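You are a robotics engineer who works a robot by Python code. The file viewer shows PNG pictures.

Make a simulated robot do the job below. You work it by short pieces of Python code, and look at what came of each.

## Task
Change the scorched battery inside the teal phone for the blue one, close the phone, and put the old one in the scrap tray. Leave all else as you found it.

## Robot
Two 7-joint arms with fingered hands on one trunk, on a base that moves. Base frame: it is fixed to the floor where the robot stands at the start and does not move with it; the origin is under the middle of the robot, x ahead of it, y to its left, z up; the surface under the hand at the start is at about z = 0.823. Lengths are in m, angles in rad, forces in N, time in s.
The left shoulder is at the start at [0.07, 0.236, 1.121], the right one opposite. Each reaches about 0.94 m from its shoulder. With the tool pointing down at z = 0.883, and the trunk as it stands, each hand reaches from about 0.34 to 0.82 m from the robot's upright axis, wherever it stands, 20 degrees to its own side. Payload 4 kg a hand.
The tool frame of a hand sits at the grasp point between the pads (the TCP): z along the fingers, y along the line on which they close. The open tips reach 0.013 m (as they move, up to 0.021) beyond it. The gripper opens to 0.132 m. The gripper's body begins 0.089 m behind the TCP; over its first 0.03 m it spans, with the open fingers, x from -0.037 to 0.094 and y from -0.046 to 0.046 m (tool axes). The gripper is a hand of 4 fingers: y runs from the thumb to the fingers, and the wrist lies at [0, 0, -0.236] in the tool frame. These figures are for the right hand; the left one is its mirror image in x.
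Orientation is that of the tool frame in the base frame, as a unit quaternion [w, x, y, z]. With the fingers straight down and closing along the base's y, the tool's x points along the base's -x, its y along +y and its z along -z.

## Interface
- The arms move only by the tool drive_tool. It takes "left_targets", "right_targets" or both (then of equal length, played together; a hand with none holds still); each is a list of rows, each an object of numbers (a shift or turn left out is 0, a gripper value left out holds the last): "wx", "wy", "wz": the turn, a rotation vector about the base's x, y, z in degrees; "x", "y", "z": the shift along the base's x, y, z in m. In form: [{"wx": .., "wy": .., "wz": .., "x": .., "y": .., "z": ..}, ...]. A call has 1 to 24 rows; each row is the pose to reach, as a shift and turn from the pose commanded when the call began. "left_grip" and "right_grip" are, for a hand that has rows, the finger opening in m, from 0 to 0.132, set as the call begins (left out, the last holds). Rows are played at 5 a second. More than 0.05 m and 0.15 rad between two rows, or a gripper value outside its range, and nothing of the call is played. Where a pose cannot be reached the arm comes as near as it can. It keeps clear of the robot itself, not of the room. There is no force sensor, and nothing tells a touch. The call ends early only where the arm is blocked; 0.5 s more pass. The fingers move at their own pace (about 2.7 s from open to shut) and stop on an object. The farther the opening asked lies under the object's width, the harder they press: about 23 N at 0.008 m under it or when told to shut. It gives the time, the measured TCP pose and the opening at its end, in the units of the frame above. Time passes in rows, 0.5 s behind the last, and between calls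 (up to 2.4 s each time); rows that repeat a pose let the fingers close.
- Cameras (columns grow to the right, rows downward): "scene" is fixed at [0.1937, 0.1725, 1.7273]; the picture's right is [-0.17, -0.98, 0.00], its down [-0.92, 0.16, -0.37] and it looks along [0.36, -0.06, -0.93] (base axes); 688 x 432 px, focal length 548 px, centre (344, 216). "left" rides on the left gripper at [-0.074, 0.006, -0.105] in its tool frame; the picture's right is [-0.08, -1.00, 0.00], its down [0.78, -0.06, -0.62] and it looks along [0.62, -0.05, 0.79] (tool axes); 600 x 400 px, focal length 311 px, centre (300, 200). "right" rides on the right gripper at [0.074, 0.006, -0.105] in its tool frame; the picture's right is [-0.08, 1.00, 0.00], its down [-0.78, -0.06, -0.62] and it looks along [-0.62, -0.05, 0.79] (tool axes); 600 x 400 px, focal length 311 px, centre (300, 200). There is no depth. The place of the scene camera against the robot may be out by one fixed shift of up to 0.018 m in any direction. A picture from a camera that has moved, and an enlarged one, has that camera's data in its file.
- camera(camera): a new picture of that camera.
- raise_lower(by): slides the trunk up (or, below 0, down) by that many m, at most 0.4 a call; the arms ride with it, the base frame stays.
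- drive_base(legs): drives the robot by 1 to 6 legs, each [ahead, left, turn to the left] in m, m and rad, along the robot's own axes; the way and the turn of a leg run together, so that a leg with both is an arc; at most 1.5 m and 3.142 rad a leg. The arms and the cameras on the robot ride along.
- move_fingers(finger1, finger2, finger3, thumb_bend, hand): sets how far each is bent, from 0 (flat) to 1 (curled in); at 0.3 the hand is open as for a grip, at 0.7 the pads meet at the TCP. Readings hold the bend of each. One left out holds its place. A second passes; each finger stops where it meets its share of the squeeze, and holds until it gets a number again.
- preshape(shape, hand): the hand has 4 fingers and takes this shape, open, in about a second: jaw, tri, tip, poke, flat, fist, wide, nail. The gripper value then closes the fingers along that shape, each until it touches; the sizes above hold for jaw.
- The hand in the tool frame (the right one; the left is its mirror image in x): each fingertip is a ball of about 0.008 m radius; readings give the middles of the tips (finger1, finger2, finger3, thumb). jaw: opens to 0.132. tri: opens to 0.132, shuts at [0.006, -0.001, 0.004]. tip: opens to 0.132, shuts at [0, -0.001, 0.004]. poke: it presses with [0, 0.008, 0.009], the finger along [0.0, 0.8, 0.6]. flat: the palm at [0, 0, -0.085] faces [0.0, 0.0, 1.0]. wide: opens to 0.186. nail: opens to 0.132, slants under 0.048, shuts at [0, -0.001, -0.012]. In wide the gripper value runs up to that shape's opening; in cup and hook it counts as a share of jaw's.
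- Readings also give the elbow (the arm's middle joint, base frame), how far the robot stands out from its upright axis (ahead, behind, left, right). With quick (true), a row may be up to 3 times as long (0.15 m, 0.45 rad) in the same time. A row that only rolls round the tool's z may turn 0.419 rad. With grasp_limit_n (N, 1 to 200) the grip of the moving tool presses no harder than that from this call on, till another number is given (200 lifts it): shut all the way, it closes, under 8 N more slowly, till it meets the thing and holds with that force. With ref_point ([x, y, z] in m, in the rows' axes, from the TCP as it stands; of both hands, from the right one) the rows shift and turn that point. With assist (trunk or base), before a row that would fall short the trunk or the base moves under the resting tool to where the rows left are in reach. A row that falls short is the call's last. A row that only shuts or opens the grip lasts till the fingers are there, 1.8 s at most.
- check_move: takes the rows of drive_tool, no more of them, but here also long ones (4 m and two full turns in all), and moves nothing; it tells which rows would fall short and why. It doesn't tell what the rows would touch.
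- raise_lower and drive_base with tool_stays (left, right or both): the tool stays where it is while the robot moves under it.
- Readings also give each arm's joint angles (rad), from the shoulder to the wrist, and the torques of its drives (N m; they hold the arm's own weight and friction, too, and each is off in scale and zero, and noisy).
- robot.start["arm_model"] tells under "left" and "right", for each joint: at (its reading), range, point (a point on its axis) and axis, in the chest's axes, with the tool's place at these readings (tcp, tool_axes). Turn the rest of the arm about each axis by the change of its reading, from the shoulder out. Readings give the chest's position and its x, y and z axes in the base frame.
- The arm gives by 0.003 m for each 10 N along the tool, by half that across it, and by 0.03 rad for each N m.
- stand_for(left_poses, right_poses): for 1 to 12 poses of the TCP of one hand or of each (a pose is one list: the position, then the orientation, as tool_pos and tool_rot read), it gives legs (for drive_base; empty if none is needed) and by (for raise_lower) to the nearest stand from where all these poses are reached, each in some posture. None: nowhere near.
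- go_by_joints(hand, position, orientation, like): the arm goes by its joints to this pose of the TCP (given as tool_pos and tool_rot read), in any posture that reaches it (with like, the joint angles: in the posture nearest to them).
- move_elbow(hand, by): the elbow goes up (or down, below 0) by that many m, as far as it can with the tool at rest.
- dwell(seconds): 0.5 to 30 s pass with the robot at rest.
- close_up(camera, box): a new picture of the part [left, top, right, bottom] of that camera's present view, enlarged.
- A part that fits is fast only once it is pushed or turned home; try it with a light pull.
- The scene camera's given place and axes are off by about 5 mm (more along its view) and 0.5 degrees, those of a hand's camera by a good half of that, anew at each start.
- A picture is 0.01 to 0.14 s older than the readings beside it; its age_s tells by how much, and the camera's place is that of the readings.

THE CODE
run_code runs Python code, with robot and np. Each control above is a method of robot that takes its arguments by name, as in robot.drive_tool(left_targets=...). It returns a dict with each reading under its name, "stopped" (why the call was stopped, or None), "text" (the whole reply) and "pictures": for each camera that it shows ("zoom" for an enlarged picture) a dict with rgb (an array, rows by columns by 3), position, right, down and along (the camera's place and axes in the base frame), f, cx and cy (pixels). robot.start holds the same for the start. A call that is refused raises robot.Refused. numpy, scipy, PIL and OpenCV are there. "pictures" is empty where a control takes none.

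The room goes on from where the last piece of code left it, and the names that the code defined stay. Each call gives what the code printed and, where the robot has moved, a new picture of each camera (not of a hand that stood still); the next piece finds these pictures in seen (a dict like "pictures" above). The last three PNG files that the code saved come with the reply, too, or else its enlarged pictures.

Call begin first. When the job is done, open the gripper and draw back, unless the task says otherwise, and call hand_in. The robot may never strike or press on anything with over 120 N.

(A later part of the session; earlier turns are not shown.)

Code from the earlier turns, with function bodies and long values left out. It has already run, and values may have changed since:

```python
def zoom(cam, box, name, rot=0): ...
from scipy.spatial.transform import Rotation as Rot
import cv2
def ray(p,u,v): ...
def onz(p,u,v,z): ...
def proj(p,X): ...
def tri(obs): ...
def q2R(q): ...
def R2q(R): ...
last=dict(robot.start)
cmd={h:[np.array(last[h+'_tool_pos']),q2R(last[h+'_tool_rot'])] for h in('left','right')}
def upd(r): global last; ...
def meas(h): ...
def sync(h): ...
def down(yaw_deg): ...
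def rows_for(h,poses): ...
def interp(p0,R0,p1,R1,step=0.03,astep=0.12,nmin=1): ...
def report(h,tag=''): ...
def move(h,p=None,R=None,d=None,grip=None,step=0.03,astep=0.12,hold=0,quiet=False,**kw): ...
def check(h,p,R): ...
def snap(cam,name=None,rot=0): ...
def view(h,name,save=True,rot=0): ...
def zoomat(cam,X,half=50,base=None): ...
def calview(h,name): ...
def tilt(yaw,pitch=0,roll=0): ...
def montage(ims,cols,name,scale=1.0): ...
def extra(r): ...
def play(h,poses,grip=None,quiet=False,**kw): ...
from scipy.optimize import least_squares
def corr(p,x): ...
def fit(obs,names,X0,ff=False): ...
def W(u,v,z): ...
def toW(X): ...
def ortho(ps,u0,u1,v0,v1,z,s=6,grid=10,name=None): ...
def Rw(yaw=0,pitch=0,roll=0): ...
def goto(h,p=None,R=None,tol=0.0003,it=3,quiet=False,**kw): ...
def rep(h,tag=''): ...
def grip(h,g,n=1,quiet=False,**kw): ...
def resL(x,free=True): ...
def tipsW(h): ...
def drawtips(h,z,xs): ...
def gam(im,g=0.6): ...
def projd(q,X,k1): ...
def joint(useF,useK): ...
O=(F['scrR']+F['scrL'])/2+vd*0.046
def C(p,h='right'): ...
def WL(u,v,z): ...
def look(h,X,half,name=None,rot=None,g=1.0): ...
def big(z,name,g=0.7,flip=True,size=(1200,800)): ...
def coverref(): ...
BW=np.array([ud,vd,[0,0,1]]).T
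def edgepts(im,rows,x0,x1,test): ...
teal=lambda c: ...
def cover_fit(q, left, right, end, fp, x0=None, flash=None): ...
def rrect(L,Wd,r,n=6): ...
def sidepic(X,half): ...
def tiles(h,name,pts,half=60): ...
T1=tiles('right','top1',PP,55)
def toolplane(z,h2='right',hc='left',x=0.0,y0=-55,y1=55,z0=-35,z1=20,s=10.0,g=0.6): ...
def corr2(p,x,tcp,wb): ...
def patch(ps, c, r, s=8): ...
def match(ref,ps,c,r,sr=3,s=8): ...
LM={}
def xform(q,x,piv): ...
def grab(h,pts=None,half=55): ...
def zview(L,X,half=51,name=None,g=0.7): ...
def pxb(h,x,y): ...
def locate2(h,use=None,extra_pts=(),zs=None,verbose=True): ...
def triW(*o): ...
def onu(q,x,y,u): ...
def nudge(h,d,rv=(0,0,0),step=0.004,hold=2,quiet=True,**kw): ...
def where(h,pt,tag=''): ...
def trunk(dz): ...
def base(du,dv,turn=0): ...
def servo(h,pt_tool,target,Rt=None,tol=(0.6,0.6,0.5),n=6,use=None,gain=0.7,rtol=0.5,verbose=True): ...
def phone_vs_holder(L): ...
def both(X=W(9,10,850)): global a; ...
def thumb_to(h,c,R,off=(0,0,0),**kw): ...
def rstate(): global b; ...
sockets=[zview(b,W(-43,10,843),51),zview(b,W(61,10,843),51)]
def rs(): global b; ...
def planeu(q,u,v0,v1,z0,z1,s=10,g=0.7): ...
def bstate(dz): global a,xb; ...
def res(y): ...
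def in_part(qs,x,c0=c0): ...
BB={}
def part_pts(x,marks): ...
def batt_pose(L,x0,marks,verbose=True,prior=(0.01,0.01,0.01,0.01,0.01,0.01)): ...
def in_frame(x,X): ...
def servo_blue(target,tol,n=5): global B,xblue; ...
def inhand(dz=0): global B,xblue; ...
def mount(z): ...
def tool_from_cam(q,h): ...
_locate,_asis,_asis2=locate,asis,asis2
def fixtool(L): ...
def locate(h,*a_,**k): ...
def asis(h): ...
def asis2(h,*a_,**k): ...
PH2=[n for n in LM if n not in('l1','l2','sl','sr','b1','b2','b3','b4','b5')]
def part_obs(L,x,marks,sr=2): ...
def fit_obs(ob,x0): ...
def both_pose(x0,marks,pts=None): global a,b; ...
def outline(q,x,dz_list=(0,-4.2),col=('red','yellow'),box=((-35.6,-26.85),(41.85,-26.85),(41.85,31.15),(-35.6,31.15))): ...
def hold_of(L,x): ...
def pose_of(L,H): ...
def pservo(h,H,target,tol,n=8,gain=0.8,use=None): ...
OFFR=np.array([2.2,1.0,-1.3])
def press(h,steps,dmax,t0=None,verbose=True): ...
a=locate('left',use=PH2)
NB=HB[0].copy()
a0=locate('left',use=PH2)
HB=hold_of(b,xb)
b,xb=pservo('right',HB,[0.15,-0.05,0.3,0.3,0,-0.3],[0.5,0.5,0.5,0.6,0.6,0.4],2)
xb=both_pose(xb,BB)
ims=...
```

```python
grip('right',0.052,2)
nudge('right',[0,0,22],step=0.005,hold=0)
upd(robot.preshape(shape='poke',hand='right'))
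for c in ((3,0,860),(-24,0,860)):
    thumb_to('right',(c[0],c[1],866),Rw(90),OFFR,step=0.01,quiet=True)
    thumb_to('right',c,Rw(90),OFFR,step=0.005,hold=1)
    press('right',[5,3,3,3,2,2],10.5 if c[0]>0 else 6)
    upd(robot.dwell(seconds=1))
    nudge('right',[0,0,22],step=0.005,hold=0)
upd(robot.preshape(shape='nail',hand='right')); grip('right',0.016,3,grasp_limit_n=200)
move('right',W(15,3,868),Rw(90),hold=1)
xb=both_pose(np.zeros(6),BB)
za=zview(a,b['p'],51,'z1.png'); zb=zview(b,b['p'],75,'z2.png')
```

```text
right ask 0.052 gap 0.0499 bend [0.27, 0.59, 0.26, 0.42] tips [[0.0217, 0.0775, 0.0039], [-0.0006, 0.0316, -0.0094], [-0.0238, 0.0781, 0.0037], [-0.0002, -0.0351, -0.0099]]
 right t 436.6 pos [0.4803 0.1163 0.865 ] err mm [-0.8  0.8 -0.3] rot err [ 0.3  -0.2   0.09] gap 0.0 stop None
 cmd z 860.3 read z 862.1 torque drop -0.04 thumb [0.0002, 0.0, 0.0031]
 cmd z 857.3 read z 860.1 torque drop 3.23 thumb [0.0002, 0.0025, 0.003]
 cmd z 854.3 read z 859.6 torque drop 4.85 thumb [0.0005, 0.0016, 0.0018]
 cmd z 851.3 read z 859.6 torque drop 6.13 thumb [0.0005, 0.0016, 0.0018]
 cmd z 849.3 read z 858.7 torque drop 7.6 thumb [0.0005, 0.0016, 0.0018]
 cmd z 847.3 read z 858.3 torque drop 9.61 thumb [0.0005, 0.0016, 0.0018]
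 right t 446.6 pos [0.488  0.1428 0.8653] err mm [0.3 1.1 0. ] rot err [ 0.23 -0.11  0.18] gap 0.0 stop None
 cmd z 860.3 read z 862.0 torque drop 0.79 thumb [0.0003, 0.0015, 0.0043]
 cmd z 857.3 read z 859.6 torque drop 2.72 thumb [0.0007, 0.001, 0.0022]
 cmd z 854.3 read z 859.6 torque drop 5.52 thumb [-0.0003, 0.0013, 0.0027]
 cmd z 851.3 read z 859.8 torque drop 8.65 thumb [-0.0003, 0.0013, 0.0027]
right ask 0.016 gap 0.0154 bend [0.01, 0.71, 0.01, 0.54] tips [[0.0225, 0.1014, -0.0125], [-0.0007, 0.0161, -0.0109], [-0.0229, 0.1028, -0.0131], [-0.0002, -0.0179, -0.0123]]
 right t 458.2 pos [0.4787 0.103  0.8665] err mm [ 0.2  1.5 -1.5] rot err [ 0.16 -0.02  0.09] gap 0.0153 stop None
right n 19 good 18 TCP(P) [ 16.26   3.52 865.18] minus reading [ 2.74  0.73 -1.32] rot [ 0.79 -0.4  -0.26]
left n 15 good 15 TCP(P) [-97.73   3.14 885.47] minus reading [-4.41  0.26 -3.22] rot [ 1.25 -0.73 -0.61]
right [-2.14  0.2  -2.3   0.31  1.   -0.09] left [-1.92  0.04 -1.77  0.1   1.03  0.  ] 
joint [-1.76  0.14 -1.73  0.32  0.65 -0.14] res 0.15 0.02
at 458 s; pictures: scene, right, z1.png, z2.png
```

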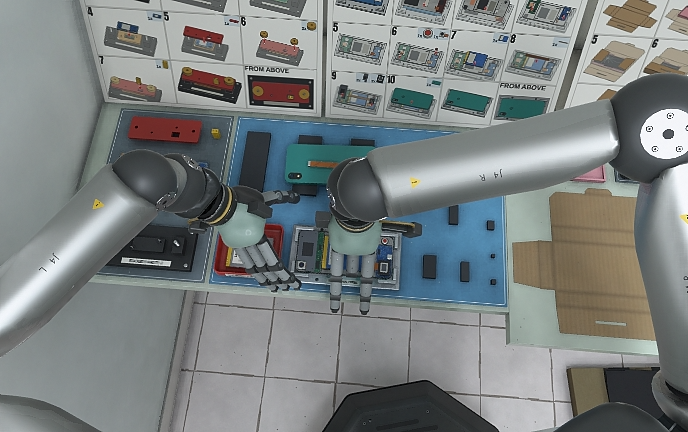

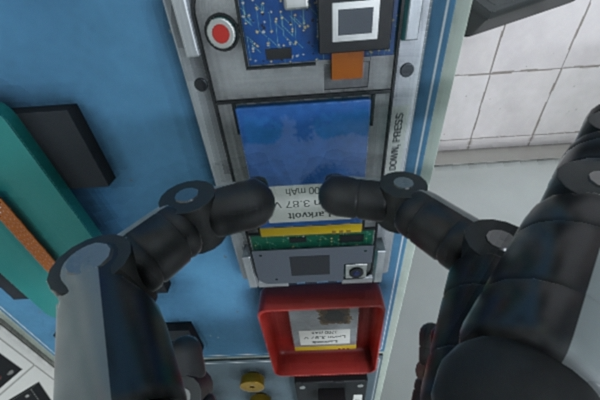

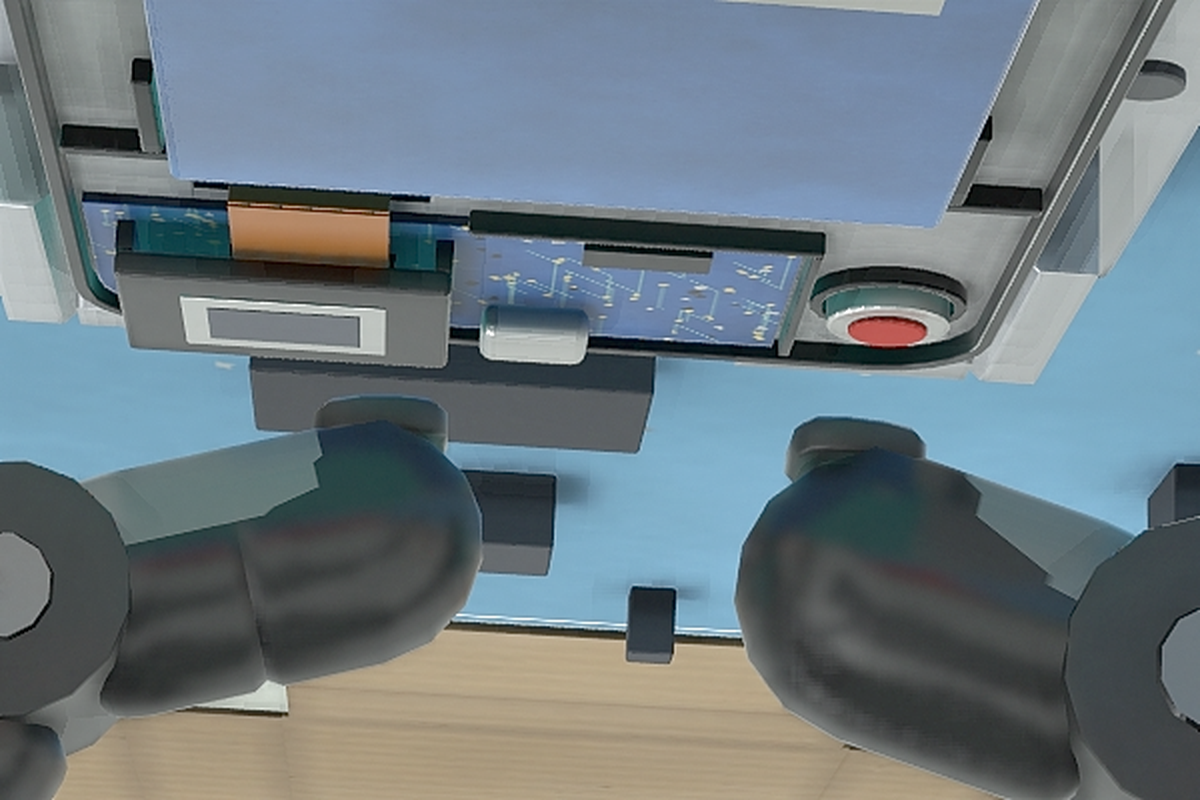

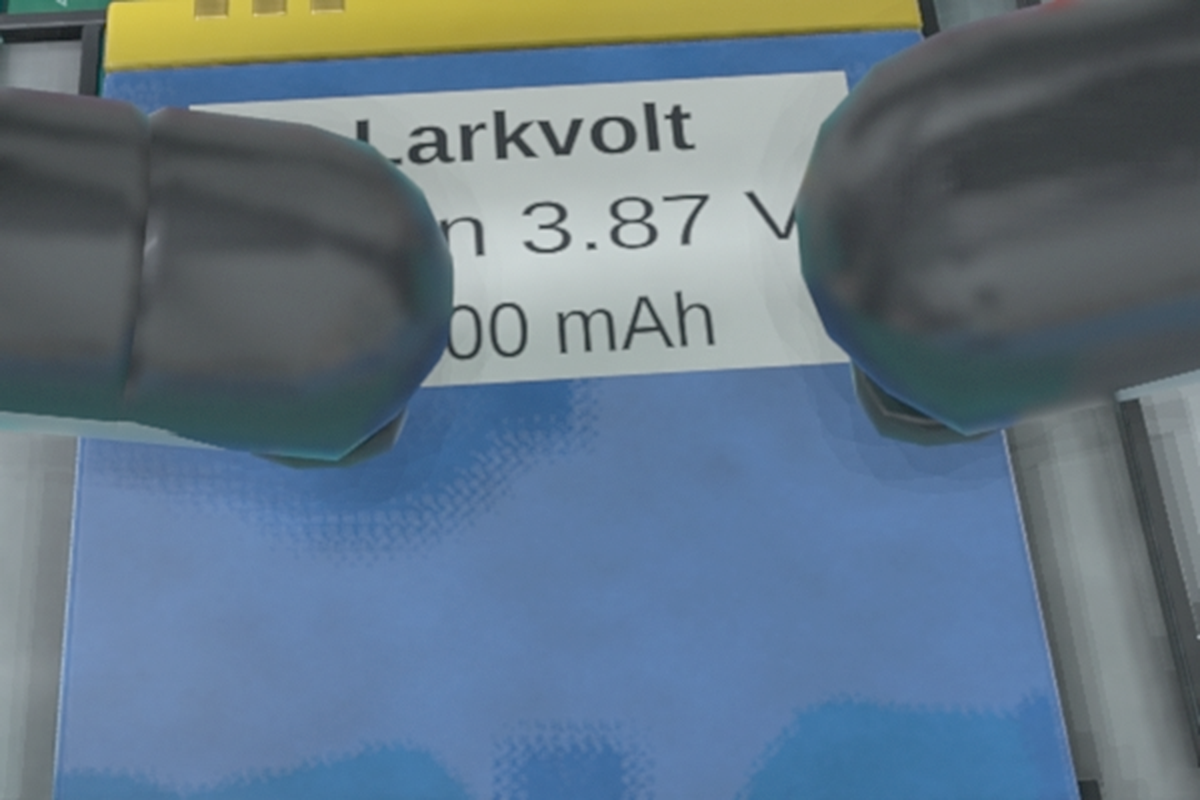

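```python
f=triW((za,*pxb('left',482,545)),(zb,*pxb('right',453,283)))
t=triW((za,*pxb('left',736,595)),(zb,*pxb('right',798,228)))
uu=(f[0]+t[0])/2
nf=onu(za,*pxb('left',448,435),uu); nt=onu(za,*pxb('left',785,460),uu); print('nail tips',nf,nt)
NAIL_R=b['R'].inv().apply(W(*(nf+nt)/2)-b['p']); print(NAIL_R*1000)
move('right',W(15,3,885),Rw(90),quiet=True)
upd(robot.preshape(shape='jaw',hand='right')); grip('right',0.132,2,quiet=True)
move('right',W(25,3,885),Rw(90),hold=1)
xb=both_pose(np.zeros(6),BB)
print(len(part_obs(a,xb,BB)),len(part_obs(b,xb,BB)))
ortho(b['qs'],-60,70,-45,45,845.6,s=8,grid=5,name='z1.png'); zview(a,W(-10,2,845),80,'z2.png');
```

```text
[ 16.64  -2.48 878.24] [array([-0.4, -0. ]), array([-0.5,  0. ])]
[ 16.38  14.35 880.78] [array([-0.5, -0.1]), array([-0.7,  0.1])]
nail tips [ 16.51  -5.07 870.9 ] [ 16.51  17.43 871.38]
[-0.2667 -1.4562 -3.4236]
 right t 460.9 pos [0.4767 0.0939 0.8862] err mm [0.6 2.1 1.2] rot err [ 0.16 -0.02  0.09] gap 0.1316 stop None
right n 22 good 21 TCP(P) [ 25.62   4.16 886.21] minus reading [2.79 1.06 0.01] rot [ 0.71 -0.41 -0.31]
left n 15 good 15 TCP(P) [-98.03   4.84 886.07] minus reading [-3.69  1.19 -3.83] rot [ 1.05 -0.76 -0.42]
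right [-1.66  0.13 -1.58  0.31  0.35 -0.23] left [-1.66  0.13 -1.58  0.31  0.35 -0.23] 
joint [-1.67  0.13 -1.59  0.32  0.35 -0.24] res 0.04 0.01
0 11
at 461 s; pictures: scene, right, z1.png, z2.png
```

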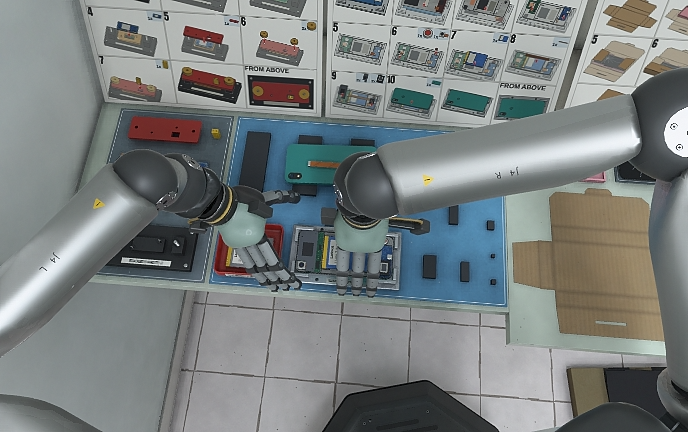

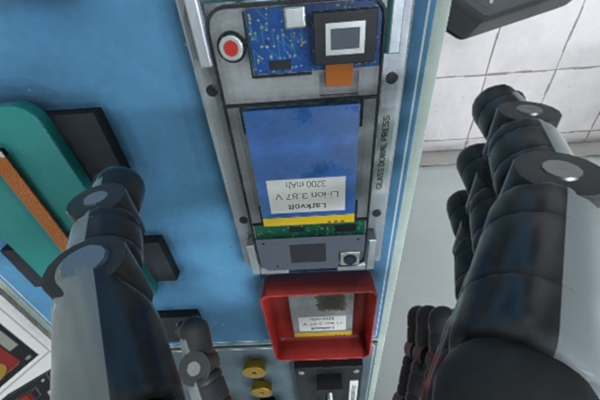

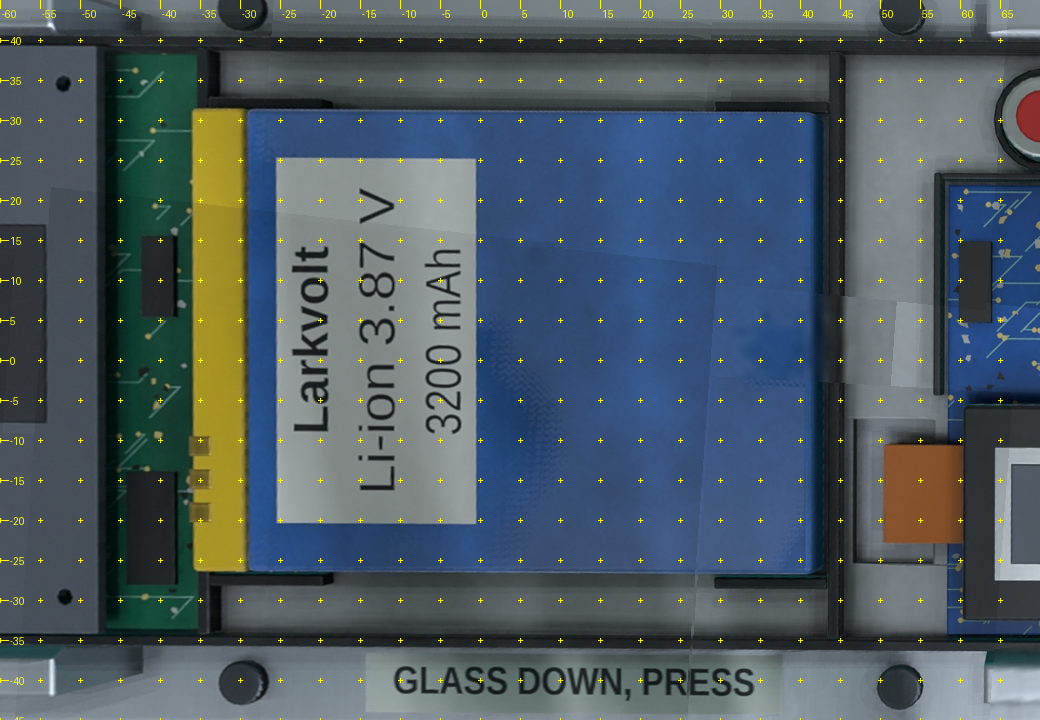

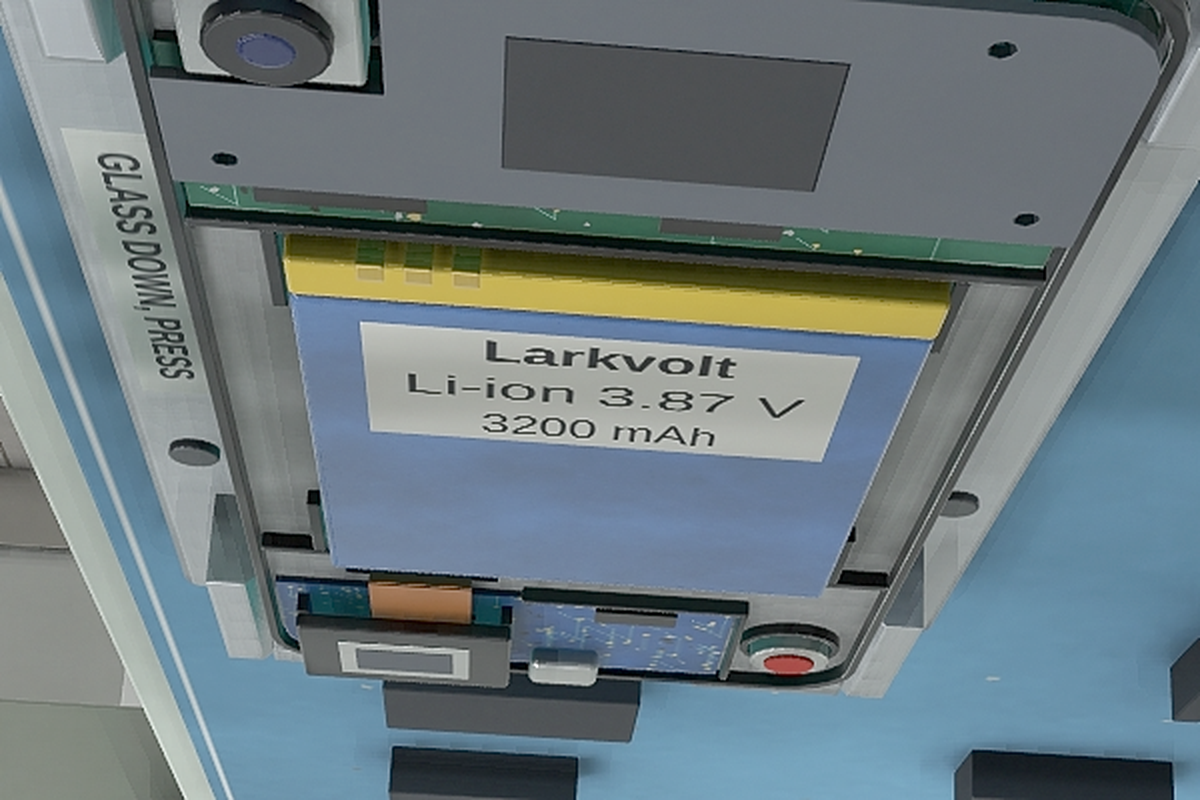

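```python
import inspect
print(type(T1), T1.keys() if isinstance(T1,dict) else len(T1))
for k,l in LM.items(): print(k,np.round(l['c'],1),l['r'],end='; ')
print()
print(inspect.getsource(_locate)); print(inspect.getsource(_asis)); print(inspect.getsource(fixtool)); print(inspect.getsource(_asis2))
move('right',W(25,3,915),Rw(90),quiet=True)
upd(robot.preshape(shape='nail',hand='right'))
grip('right',0.015,3)
ortho(T1,-90,90,-45,45,846.4,s=7,name='ref.png')
L=locate('right',use=PH2)
ortho(L['qs'],-90,90,-45,45,845.6,s=7,name='now.png')
```

```text
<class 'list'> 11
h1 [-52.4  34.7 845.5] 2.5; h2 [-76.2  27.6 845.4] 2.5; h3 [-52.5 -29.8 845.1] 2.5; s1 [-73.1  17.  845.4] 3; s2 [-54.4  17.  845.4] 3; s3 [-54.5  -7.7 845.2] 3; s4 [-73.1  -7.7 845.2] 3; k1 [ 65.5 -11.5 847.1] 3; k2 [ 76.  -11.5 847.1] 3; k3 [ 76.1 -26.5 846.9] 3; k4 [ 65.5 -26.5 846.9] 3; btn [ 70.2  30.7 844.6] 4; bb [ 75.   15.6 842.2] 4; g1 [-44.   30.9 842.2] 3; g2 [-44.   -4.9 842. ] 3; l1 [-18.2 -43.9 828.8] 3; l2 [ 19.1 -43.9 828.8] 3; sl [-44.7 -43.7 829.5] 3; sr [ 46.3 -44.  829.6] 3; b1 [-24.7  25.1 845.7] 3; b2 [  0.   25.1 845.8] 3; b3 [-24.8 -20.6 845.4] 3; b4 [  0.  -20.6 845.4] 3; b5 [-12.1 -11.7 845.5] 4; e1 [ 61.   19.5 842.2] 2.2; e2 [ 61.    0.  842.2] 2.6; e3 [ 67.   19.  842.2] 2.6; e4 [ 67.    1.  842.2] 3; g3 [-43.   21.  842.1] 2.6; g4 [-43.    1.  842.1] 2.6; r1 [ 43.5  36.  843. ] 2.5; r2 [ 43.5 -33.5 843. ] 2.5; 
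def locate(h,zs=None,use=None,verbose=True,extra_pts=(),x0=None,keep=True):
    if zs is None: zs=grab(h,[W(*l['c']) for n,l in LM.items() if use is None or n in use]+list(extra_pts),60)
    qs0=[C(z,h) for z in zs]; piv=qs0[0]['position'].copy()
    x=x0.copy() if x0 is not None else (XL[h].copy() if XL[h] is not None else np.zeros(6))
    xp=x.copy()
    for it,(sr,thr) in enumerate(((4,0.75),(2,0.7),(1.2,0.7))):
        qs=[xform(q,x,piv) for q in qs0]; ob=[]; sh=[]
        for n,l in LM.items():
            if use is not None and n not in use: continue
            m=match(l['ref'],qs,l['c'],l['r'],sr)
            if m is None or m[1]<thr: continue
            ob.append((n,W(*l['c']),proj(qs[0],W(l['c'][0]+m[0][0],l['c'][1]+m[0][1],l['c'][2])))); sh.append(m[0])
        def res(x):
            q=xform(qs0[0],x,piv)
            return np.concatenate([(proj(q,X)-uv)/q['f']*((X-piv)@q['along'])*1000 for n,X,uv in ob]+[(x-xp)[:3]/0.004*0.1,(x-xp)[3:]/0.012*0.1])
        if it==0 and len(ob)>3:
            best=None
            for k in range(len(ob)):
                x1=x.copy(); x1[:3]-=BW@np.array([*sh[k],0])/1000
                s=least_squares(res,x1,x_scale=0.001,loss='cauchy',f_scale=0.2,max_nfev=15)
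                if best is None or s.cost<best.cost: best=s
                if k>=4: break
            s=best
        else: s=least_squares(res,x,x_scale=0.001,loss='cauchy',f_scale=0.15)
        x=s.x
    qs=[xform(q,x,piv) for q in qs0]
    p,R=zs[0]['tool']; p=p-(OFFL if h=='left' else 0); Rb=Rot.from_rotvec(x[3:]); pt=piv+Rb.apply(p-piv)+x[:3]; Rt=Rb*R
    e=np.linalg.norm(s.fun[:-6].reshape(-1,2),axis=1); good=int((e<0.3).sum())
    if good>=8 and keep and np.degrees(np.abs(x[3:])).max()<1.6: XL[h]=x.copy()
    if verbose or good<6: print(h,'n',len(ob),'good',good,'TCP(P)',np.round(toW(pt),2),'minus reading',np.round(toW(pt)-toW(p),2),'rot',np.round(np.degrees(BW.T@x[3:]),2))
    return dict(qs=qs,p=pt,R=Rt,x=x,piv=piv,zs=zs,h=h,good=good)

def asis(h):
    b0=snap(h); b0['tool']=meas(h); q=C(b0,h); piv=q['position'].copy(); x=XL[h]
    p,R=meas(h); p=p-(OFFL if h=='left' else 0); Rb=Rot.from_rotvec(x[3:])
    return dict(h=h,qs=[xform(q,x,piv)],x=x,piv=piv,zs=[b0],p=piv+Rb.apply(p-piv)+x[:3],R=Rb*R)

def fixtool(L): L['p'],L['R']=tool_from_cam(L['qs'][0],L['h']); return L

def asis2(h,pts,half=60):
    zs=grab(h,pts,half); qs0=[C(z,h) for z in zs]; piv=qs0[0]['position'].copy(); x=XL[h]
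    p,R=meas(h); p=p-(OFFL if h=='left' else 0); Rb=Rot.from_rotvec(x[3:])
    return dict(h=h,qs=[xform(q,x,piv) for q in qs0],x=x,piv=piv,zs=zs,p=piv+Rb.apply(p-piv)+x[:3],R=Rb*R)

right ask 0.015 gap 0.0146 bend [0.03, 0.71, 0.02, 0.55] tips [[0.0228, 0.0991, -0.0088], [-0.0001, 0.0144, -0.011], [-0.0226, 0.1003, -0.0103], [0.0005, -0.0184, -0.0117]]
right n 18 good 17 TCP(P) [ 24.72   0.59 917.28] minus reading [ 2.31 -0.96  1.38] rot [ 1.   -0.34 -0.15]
at 466 s; pictures: scene, right, ref.png, now.png
```

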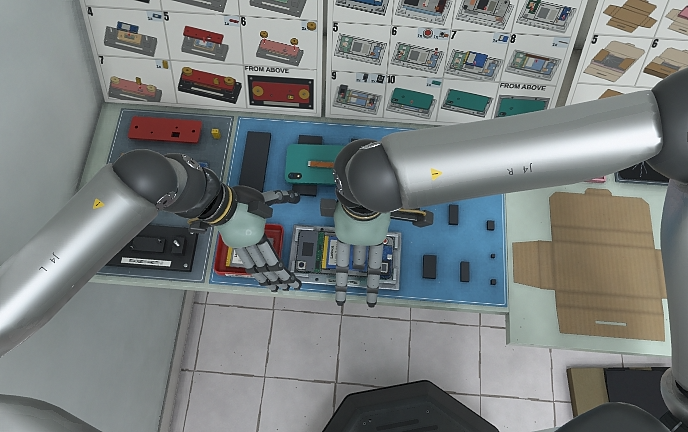

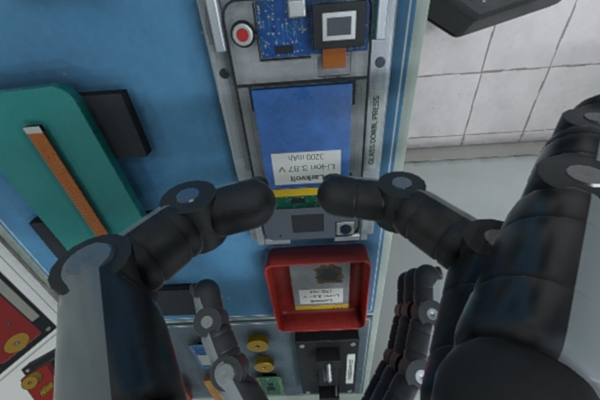

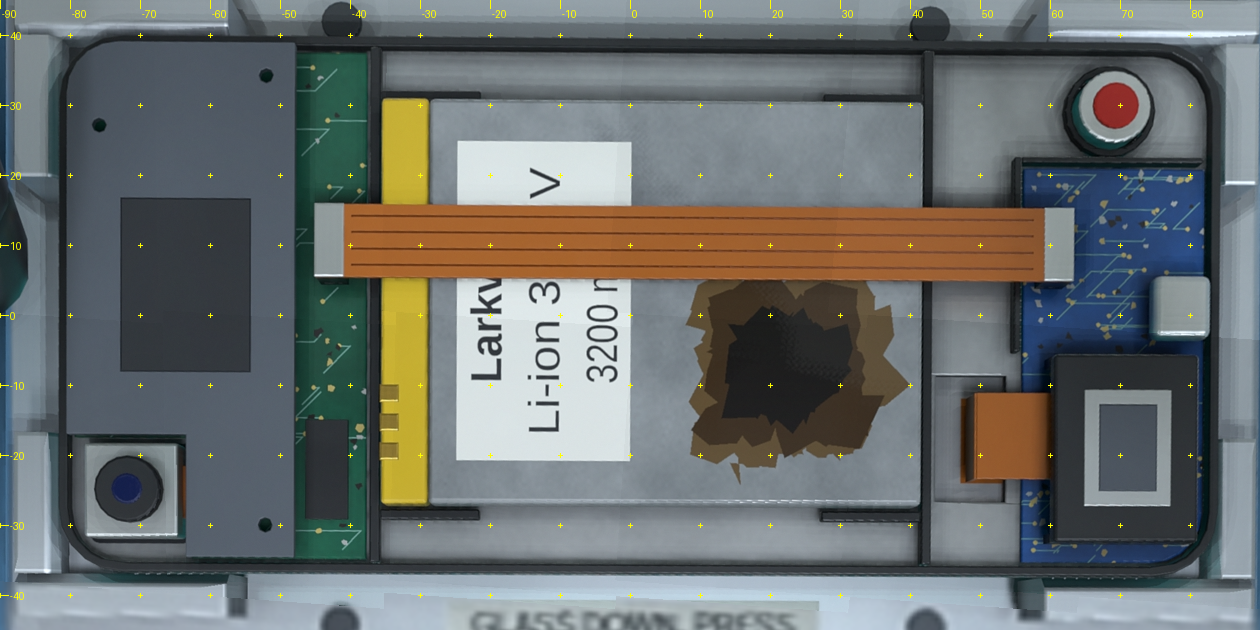

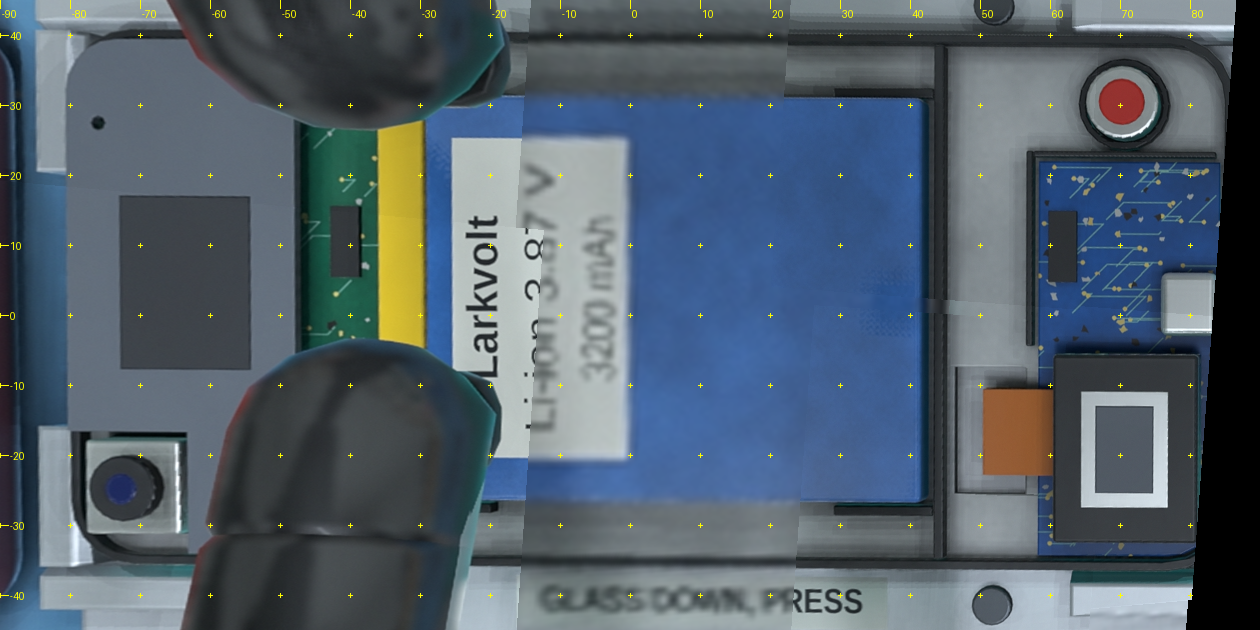

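```python
print(check('left',WL(-165,150,905),Rw(90,33))[:300])
move('left',WL(-120,3,915),Rw(90,33),quiet=True)
move('left',WL(-165,150,915),Rw(90,33),quiet=True)
move('left',WL(-165,150,890),Rw(90,33),quiet=True)
print(check('right',W(-28,166,865),Rw(90))[:300])
move('right',W(-28,166,900),Rw(90),quiet=True)
move('right',W(-28,166,862),Rw(90),quiet=True,hold=2)
rep('right'); rep('left')
A=asis2('right',[W(-78,167,842),W(-25,167,842),W(28,167,842),W(0,167,842),W(-50,167,842)])
B=asis2('left',[W(-78,167,842),W(-25,167,842),W(28,167,842)])
print(toW(A['p']+A['R'].apply(NAIL_R)))
a=ortho(A['qs'],-95,45,145,190,842.5,s=9)
b=ortho(B['qs'],-95,45,145,190,842.5,s=9)
montage([a,b],1,'o.png')
```

```text
every row is in reach
left fingertips at the last pose, as now bent (base frame): [[0.597, 0.272, 0.886], [0.592, 0.253, 0.899], [0.587, 0.235, 0.911], [0.738, 0.217, 0.9]]
every row is in reach
right fingertips at the last pose, as now bent (base frame): [[0.545, 0.105, 0.874], [0.632, 0.107, 0.876], [0.556, 0.15, 0.875], [0.664, 0.099, 0.877]]
 right t 471.9 W [-28.8 164.3 860.5] cmdW [-28. 166. 862.] roterr [ 0.16 -0.02  0.09] gap 0.0148
 left t 471.9 W [-161.9  146.5  888.3] cmdW [-163.4  149.8  887.7] roterr [ 0.23 -0.03 -0.  ] gap 0.132
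[-27.3711 163.5382 867.0369]
at 472 s; pictures: scene, right, left, o.png
```

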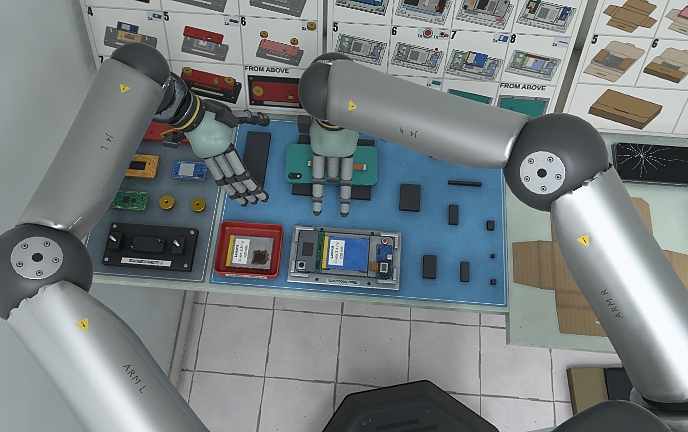

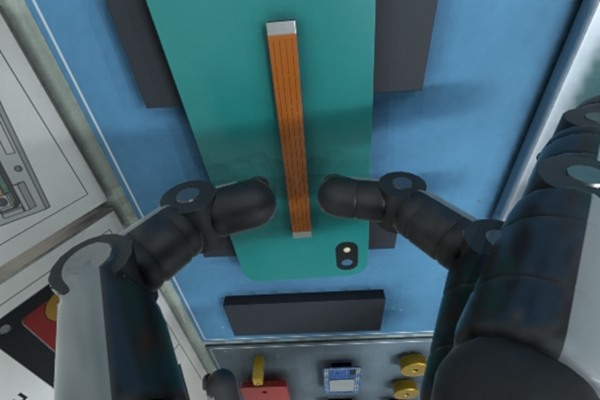

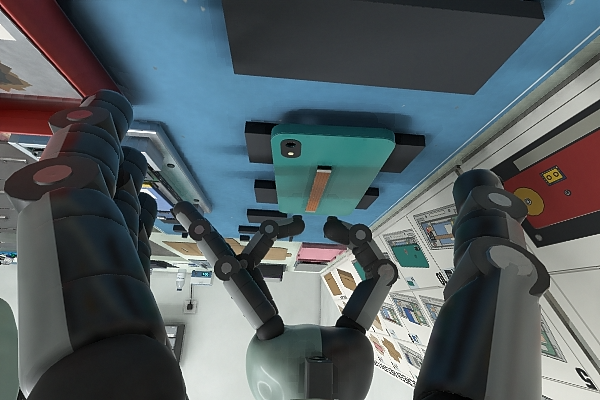

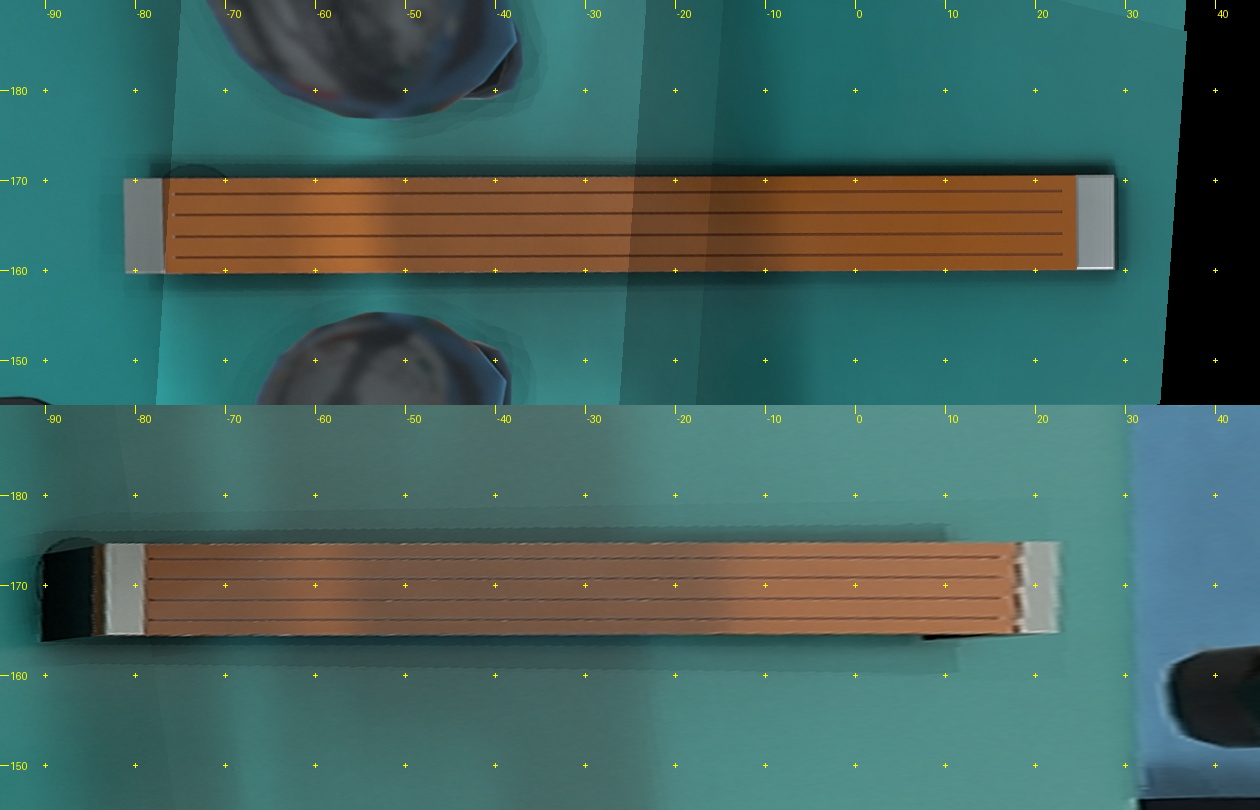

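```python
a=ortho(T1,-50,-30,0,20,846.4,s=30,grid=2); b=ortho(T1,48,68,0,20,846.4,s=30,grid=2)
montage([a,b],2,'o.png')
print([ (np.round(toW(q['position']),1),round(q['f'])) for q in T1])
print(sockets)
```

```text
[(array([  -5. ,  -47.8, 1035.1]), 311), (array([  -5. ,  -47.8, 1035.1]), 1697), (array([  -5. ,  -47.8, 1035.1]), 1697), (array([  -5. ,  -47.8, 1035.1]), 1697), (array([  -5. ,  -47.8, 1035.1]), 1697), (array([  -5. ,  -47.8, 1035.1]), 1682), (array([  -5. ,  -47.8, 1035.1]), 1697), (array([  -5. ,  -47.8, 1035.1]), 1697), (array([  -5. ,  -47.8, 1035.1]), 1697), (array([  -5. ,  -47.8, 1035.1]), 1697), (array([  -5. ,  -47.8, 1035.1]), 1697)]
[{'position': array([0.4601, 0.0224, 0.9829]), 'right': array([-0.9476,  0.3195,  0.0005]), 'down': array([0.2521, 0.7467, 0.6155]), 'along': array([ 0.1963,  0.5834, -0.7881]), 'f': 1830.0, 'cx': 252.9, 'cy': -17.6, 'age_s': 0.105, 'rgb': array([[[ 28,  32,  33],
        [ 31,  34,  37],
        [ 29,  33,  36],
        ...,
        [ 38,  41,  45],
        [ 38,  40,  44],
        [ 40,  42,  45]],

       [[ 30,  33,  35],
        [ 31,  34,  36],
        [ 30,  33,  35],
        ...,
        [ 36,  39,  43],
        [ 38,  40,  44],
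        [ 39,  42,  46]],

       [[ 32,  34,  37],
        [ 32,  35,  37],
        [ 31,  34,  36],
        ...,
        [ 37,  41,  44],
        [ 36,  40,  43],
        [ 37,  41,  44]],

       ...,

       [[121, 131, 136],
        [122, 132, 137],
        [125, 135, 140],
        ...,
        [ 39,  42,  44],
        [ 38,  41,  43],
        [ 38,  40,  43]],

       [[122, 131, 136],
        [122, 131, 136],
        [122, 132, 137],
        ...,
        [ 38,  41,  43],
        [ 38,  41,  43],
        [ 40,  42,  45]],

       [[122, 130, 136],
        [123, 132, 137],
        [122, 132, 136],
        ...,
        [ 37,  40,  43],
        [ 38,  41,  43],
        [ 39,  42,  44]]], shape=(400, 600, 3), dtype=uint8)}, {'position': array([0.4601, 0.0224, 0.9829]), 'right': array([-0.9476,  0.3195,  0.0005]), 'down': array([0.2521, 0.7467, 0.6155]), 'along': array([ 0.1963,  0.5834, -0.7881]), 'f': 1830.0, 'cx': 335.3, 'cy': 1005.9, 'age_s': 0.105, 'rgb': array([[[ 30, 107, 107],
        [ 34, 107, 107],
        [ 32,  99,  99],
        ...,
        [138, 148, 151],
        [192, 203, 207],
        [197, 209, 212]],

       [[ 30, 107, 106],
        [ 32, 106, 106],
        [ 35, 105, 105],
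        ...,
        [133, 142, 146],
        [189, 200, 205],
        [195, 206, 212]],

       [[ 31, 107, 106],
        [ 31, 105, 105],
        [ 33, 105, 105],
        ...,
        [132, 141, 144],
        [191, 201, 206],
        [195, 206, 213]],

       ...,

       [[123, 133, 139],
        [122, 132, 136],
        [122, 132, 136],
        ...,
        [ 96, 113, 116],
        [ 94, 111, 114],
        [ 93, 110, 114]],

       [[124, 133, 139],
        [123, 133, 138],
        [121, 131, 136],
        ...,
        [ 94, 111, 115],
        [ 94, 111, 114],
        [ 93, 110, 114]],

       [[123, 131, 137],
        [123, 132, 137],
        [122, 131, 137],
        ...,
        [ 93, 110, 114],
        [ 92, 109, 112],
        [ 90, 109, 111]]], shape=(400, 600, 3), dtype=uint8)}]
at 472 s; pictures: o.png
```

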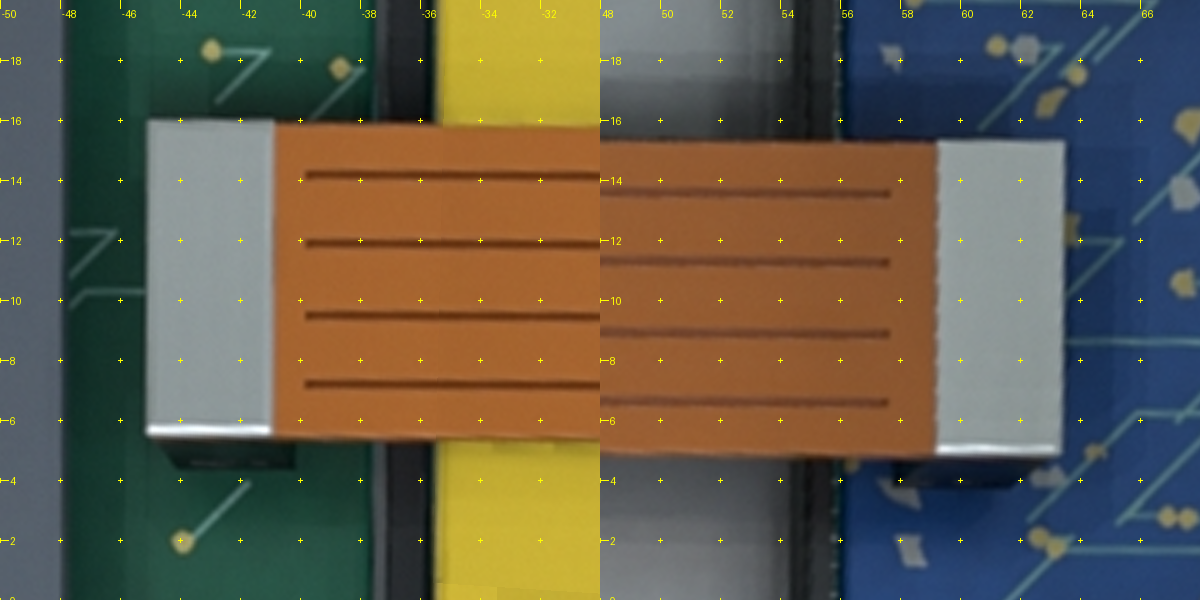

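```python
FL=np.array([-3.5,-1.18,1.18,3.5]); FH=48.75
def pX(x,S,T,Z=0):
    R=Rot.from_rotvec(np.radians(x[3:])).as_matrix()
    Pw=np.stack(np.broadcast_arrays(S,T,Z),-1)@R.T+x[:3]
    return O+Pw@BW.T/1000
def samp(qs,X):
    best=None
    for q in qs:
        D=X-q['position']; a_=D@q['along']
        if a_.min()<0.02: continue
        mu=q['cx']+q['f']*(D@q['right'])/a_-0.5; mv=q['cy']+q['f']*(D@q['down'])/a_-0.5
        if mu.min()<1 or mv.min()<1 or mu.max()>q['rgb'].shape[1]-2 or mv.max()>q['rgb'].shape[0]-2: continue
        if best is None or q['f']>best[0]['f']: best=(q,mu,mv)
    if best is None: return None,0
    q,mu,mv=best
    return cv2.remap(np.ascontiguousarray(q['rgb']),mu.astype(np.float32),mv.astype(np.float32),cv2.INTER_CUBIC).astype(float),q['f']
from scipy.ndimage import gaussian_filter1d as gf, label as ndlabel
def flex_obs(qs,x,wide=9,ends=True):
    ob=[]; T=np.arange(-wide,wide,0.04)
    for s in (-46,-42,-36,-30,-22,-14,14,22,30,36,42,46):
        S,TT=np.meshgrid(s+np.linspace(-1,1,11),T,indexing='ij'); im,f=samp(qs,pX(x,S,TT))
        if im is None or f<800: continue
        pr=im.mean(0); org=((pr[:,0]-pr[:,2])/(pr[:,0]+pr[:,2]+1)>0.10)&(pr[:,0]>pr[:,1]*1.15)
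        org=gf(org.astype(float),6)>0.4
        lab,n=ndlabel(org); runs=[np.where(lab==k+1)[0] for k in range(n)]; runs=[r for r in runs if 9.3<len(r)*0.04<12]
        if not runs: continue
        r=runs[0]; cen=T[r].mean(); g=pr[:,0]; dk=gf(g,15)-gf(g,2); ts=[]
        for t in FL:
            w=np.abs(T-cen-t)<0.8; k=np.where(w)[0][dk[w].argmax()]; w2=np.abs(T-T[k])<0.3; ww=np.maximum(dk[w2]-0.3*dk[k],0)
            if dk[k]>2: ts.append((T[w2]*ww).sum()/ww.sum())
        if len(ts)==4 and np.std(np.array(ts)-FL)<0.2:
            for t,t0 in zip(ts,FL): ob.append((qs[0],1,t0,proj(qs[0],pX(x,s,t)),s))
    if ends:
      for sg in(-1,1):
        S=sg*np.arange(FH-6,FH+4,0.04)
        a_,f=samp(qs,pX(x,S[None,:],FL[:,None])); b_,f=samp(qs,pX(x,S[None,:],np.array([-2.34,0,2.34])[:,None]))
        if a_ is None or b_ is None or f<800: continue
        d=gf(1-a_[...,0].mean(0)/b_[...,0].mean(0),2); lev=np.median(d[:40])
        if lev<0.08: continue
        k=np.where(d[40:]<lev/2)[0]
        if len(k): 
            for _ in range(4): ob.append((qs[0],0,sg*FH,proj(qs[0],pX(x,S[40+k[0]],0.)),sg*FH))
    return ob
def flex_fit(ob,x0,w=(0,0,0.003,0.02,0.01,0)):
    x0=np.array(x0,float)
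    rays=[ray(q,*uv) for q,ax,t0,uv,s in ob]; oo=np.array([toW(o) for o,d in rays]); dd=np.array([BW.T@d for o,d in rays])
    ax=np.array([o[1] for o in ob]); t0=np.array([o[2] for o in ob])
    def res(x):
        R=Rot.from_rotvec(np.radians(x[3:])).as_matrix(); o=(oo-x[:3])@R; d=dd@R; P=o-d*(o[:,2]/d[:,2])[:,None]
        return np.concatenate([P[np.arange(len(ax)),ax]-t0,(x-x0)*np.array(w)+1e-4*(x-x0)])
    s=least_squares(res,x0,loss='soft_l1',f_scale=0.1); return s.x,np.sqrt(np.mean(s.fun[:-6]**2))
def flex_pose(sets,x0,verbose=True,w=(0,0,0.003,0.02,0.01,0)):
    x=np.array(x0,float)
    for it in range(3):
        ob=[o for qs in sets for o in flex_obs(qs,x,ends=it>0)]
        if len(ob)<8: print('flex: too few',len(ob)); return x
        xp=x.copy(); xp[2:5]=np.array(x0)[2:5]
        x,rms=flex_fit(ob,xp,w if it>0 else (1,0,1,1,1,0))
    if verbose: print('flex',np.round(x,2),'n',len(ob),'ends',sum(o[1]==0 for o in ob)//4,'rms',round(rms,3),'stations',sorted(set(int(o[4]) for o in ob)))
    return x
FREF=flex_pose([T1],[8.9,10.4,846.4,0,0,-0.37])
xf=flex_pose([A['qs']],[-25,165,844,0,0,0])
xf2=flex_pose([B['qs']],[-28,169.5,843,0,0,0])
print('nail',toW(A['p']+A['R'].apply(NAIL_R)))
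```

```text
flex [  9.    10.31 846.63  -0.59   0.33  -0.27] n 48 ends 2 rms 0.014 stations [-48, -46, -42, -36, -30, -22, -14, 30, 36, 42, 46, 48]
flex [-25.54 165.01 843.52  -0.45   0.33   0.24] n 56 ends 2 rms 0.015 stations [-48, -46, -42, -36, -30, -22, -14, 14, 22, 30, 36, 42, 46, 48]
flex [-23.01 170.51 839.44  -0.17  -0.04   0.14] n 56 ends 2 rms 0.019 stations [-48, -46, -42, -36, -30, -22, -14, 14, 22, 30, 36, 42, 46, 48]
nail [-27.3711 163.5382 867.0369]
at 472 s; pictures: none, as the robot has not moved
```

```python
def fpts(x): return [pX(x,np.array(float(s)),0.) for s in(-46,46,-30,30,14,-14)]
def flex_rel(h,x0,verbose=True):
    L=asis2(h,fpts(x0)); x=flex_pose([L['qs']],x0,verbose)
    R=Rot.from_rotvec(np.radians(x[3:])); n=R.inv().apply(toW(L['p']+L['R'].apply(NAIL_R))-x[:3])
    rr=Rot.from_matrix(R.as_matrix().T@BW.T@(L['R']*Rw(90).inv()).as_matrix()@BW).as_rotvec(degrees=True)
    print('  nail in flex frame',np.round(n,2),'tool rot',np.round(rr,2),'cmd',np.round(toW(cmd[h][0]),1),'tq',last[h+'_joint torques'][0])
    return L,x,n,rr
nudge('right',[1.8,1.5,-15],step=0.005)
A,xf,n,rr=flex_rel('right',xf)
nudge('right',[-n[0]*0.8,-n[1]*0.8,-(n[2]-3)],step=0.003)
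A,xf,n,rr=flex_rel('right',xf)
Bq=asis('left'); zview(Bq,W(-25,170,842),half=51,name='l.png')
zview(A,pX(xf,np.array(0.),0.),half=70,name='r.png');
```

```text
flex [-23.93 167.16 843.11  -0.77   0.2    0.11] n 56 ends 2 rms 0.014 stations [-48, -46, -42, -36, -30, -22, -14, 14, 22, 30, 36, 42, 46, 48]
  nail in flex frame [-0.6   1.11  8.32] tool rot [ 1.75 -0.39 -0.24] cmd [-26.2 167.5 847. ] tq 24.64
flex [-24.48 167.74 843.03  -1.11   0.25   0.19] n 56 ends 2 rms 0.014 stations [-48, -46, -42, -36, -30, -22, -14, 14, 22, 30, 36, 42, 46, 48]
  nail in flex frame [1.06 0.84 3.6 ] tool rot [ 2.08 -0.36 -0.23] cmd [-25.7 166.6 841.7] tq 24.83
at 474 s; pictures: scene, right, l.png, r.png
```

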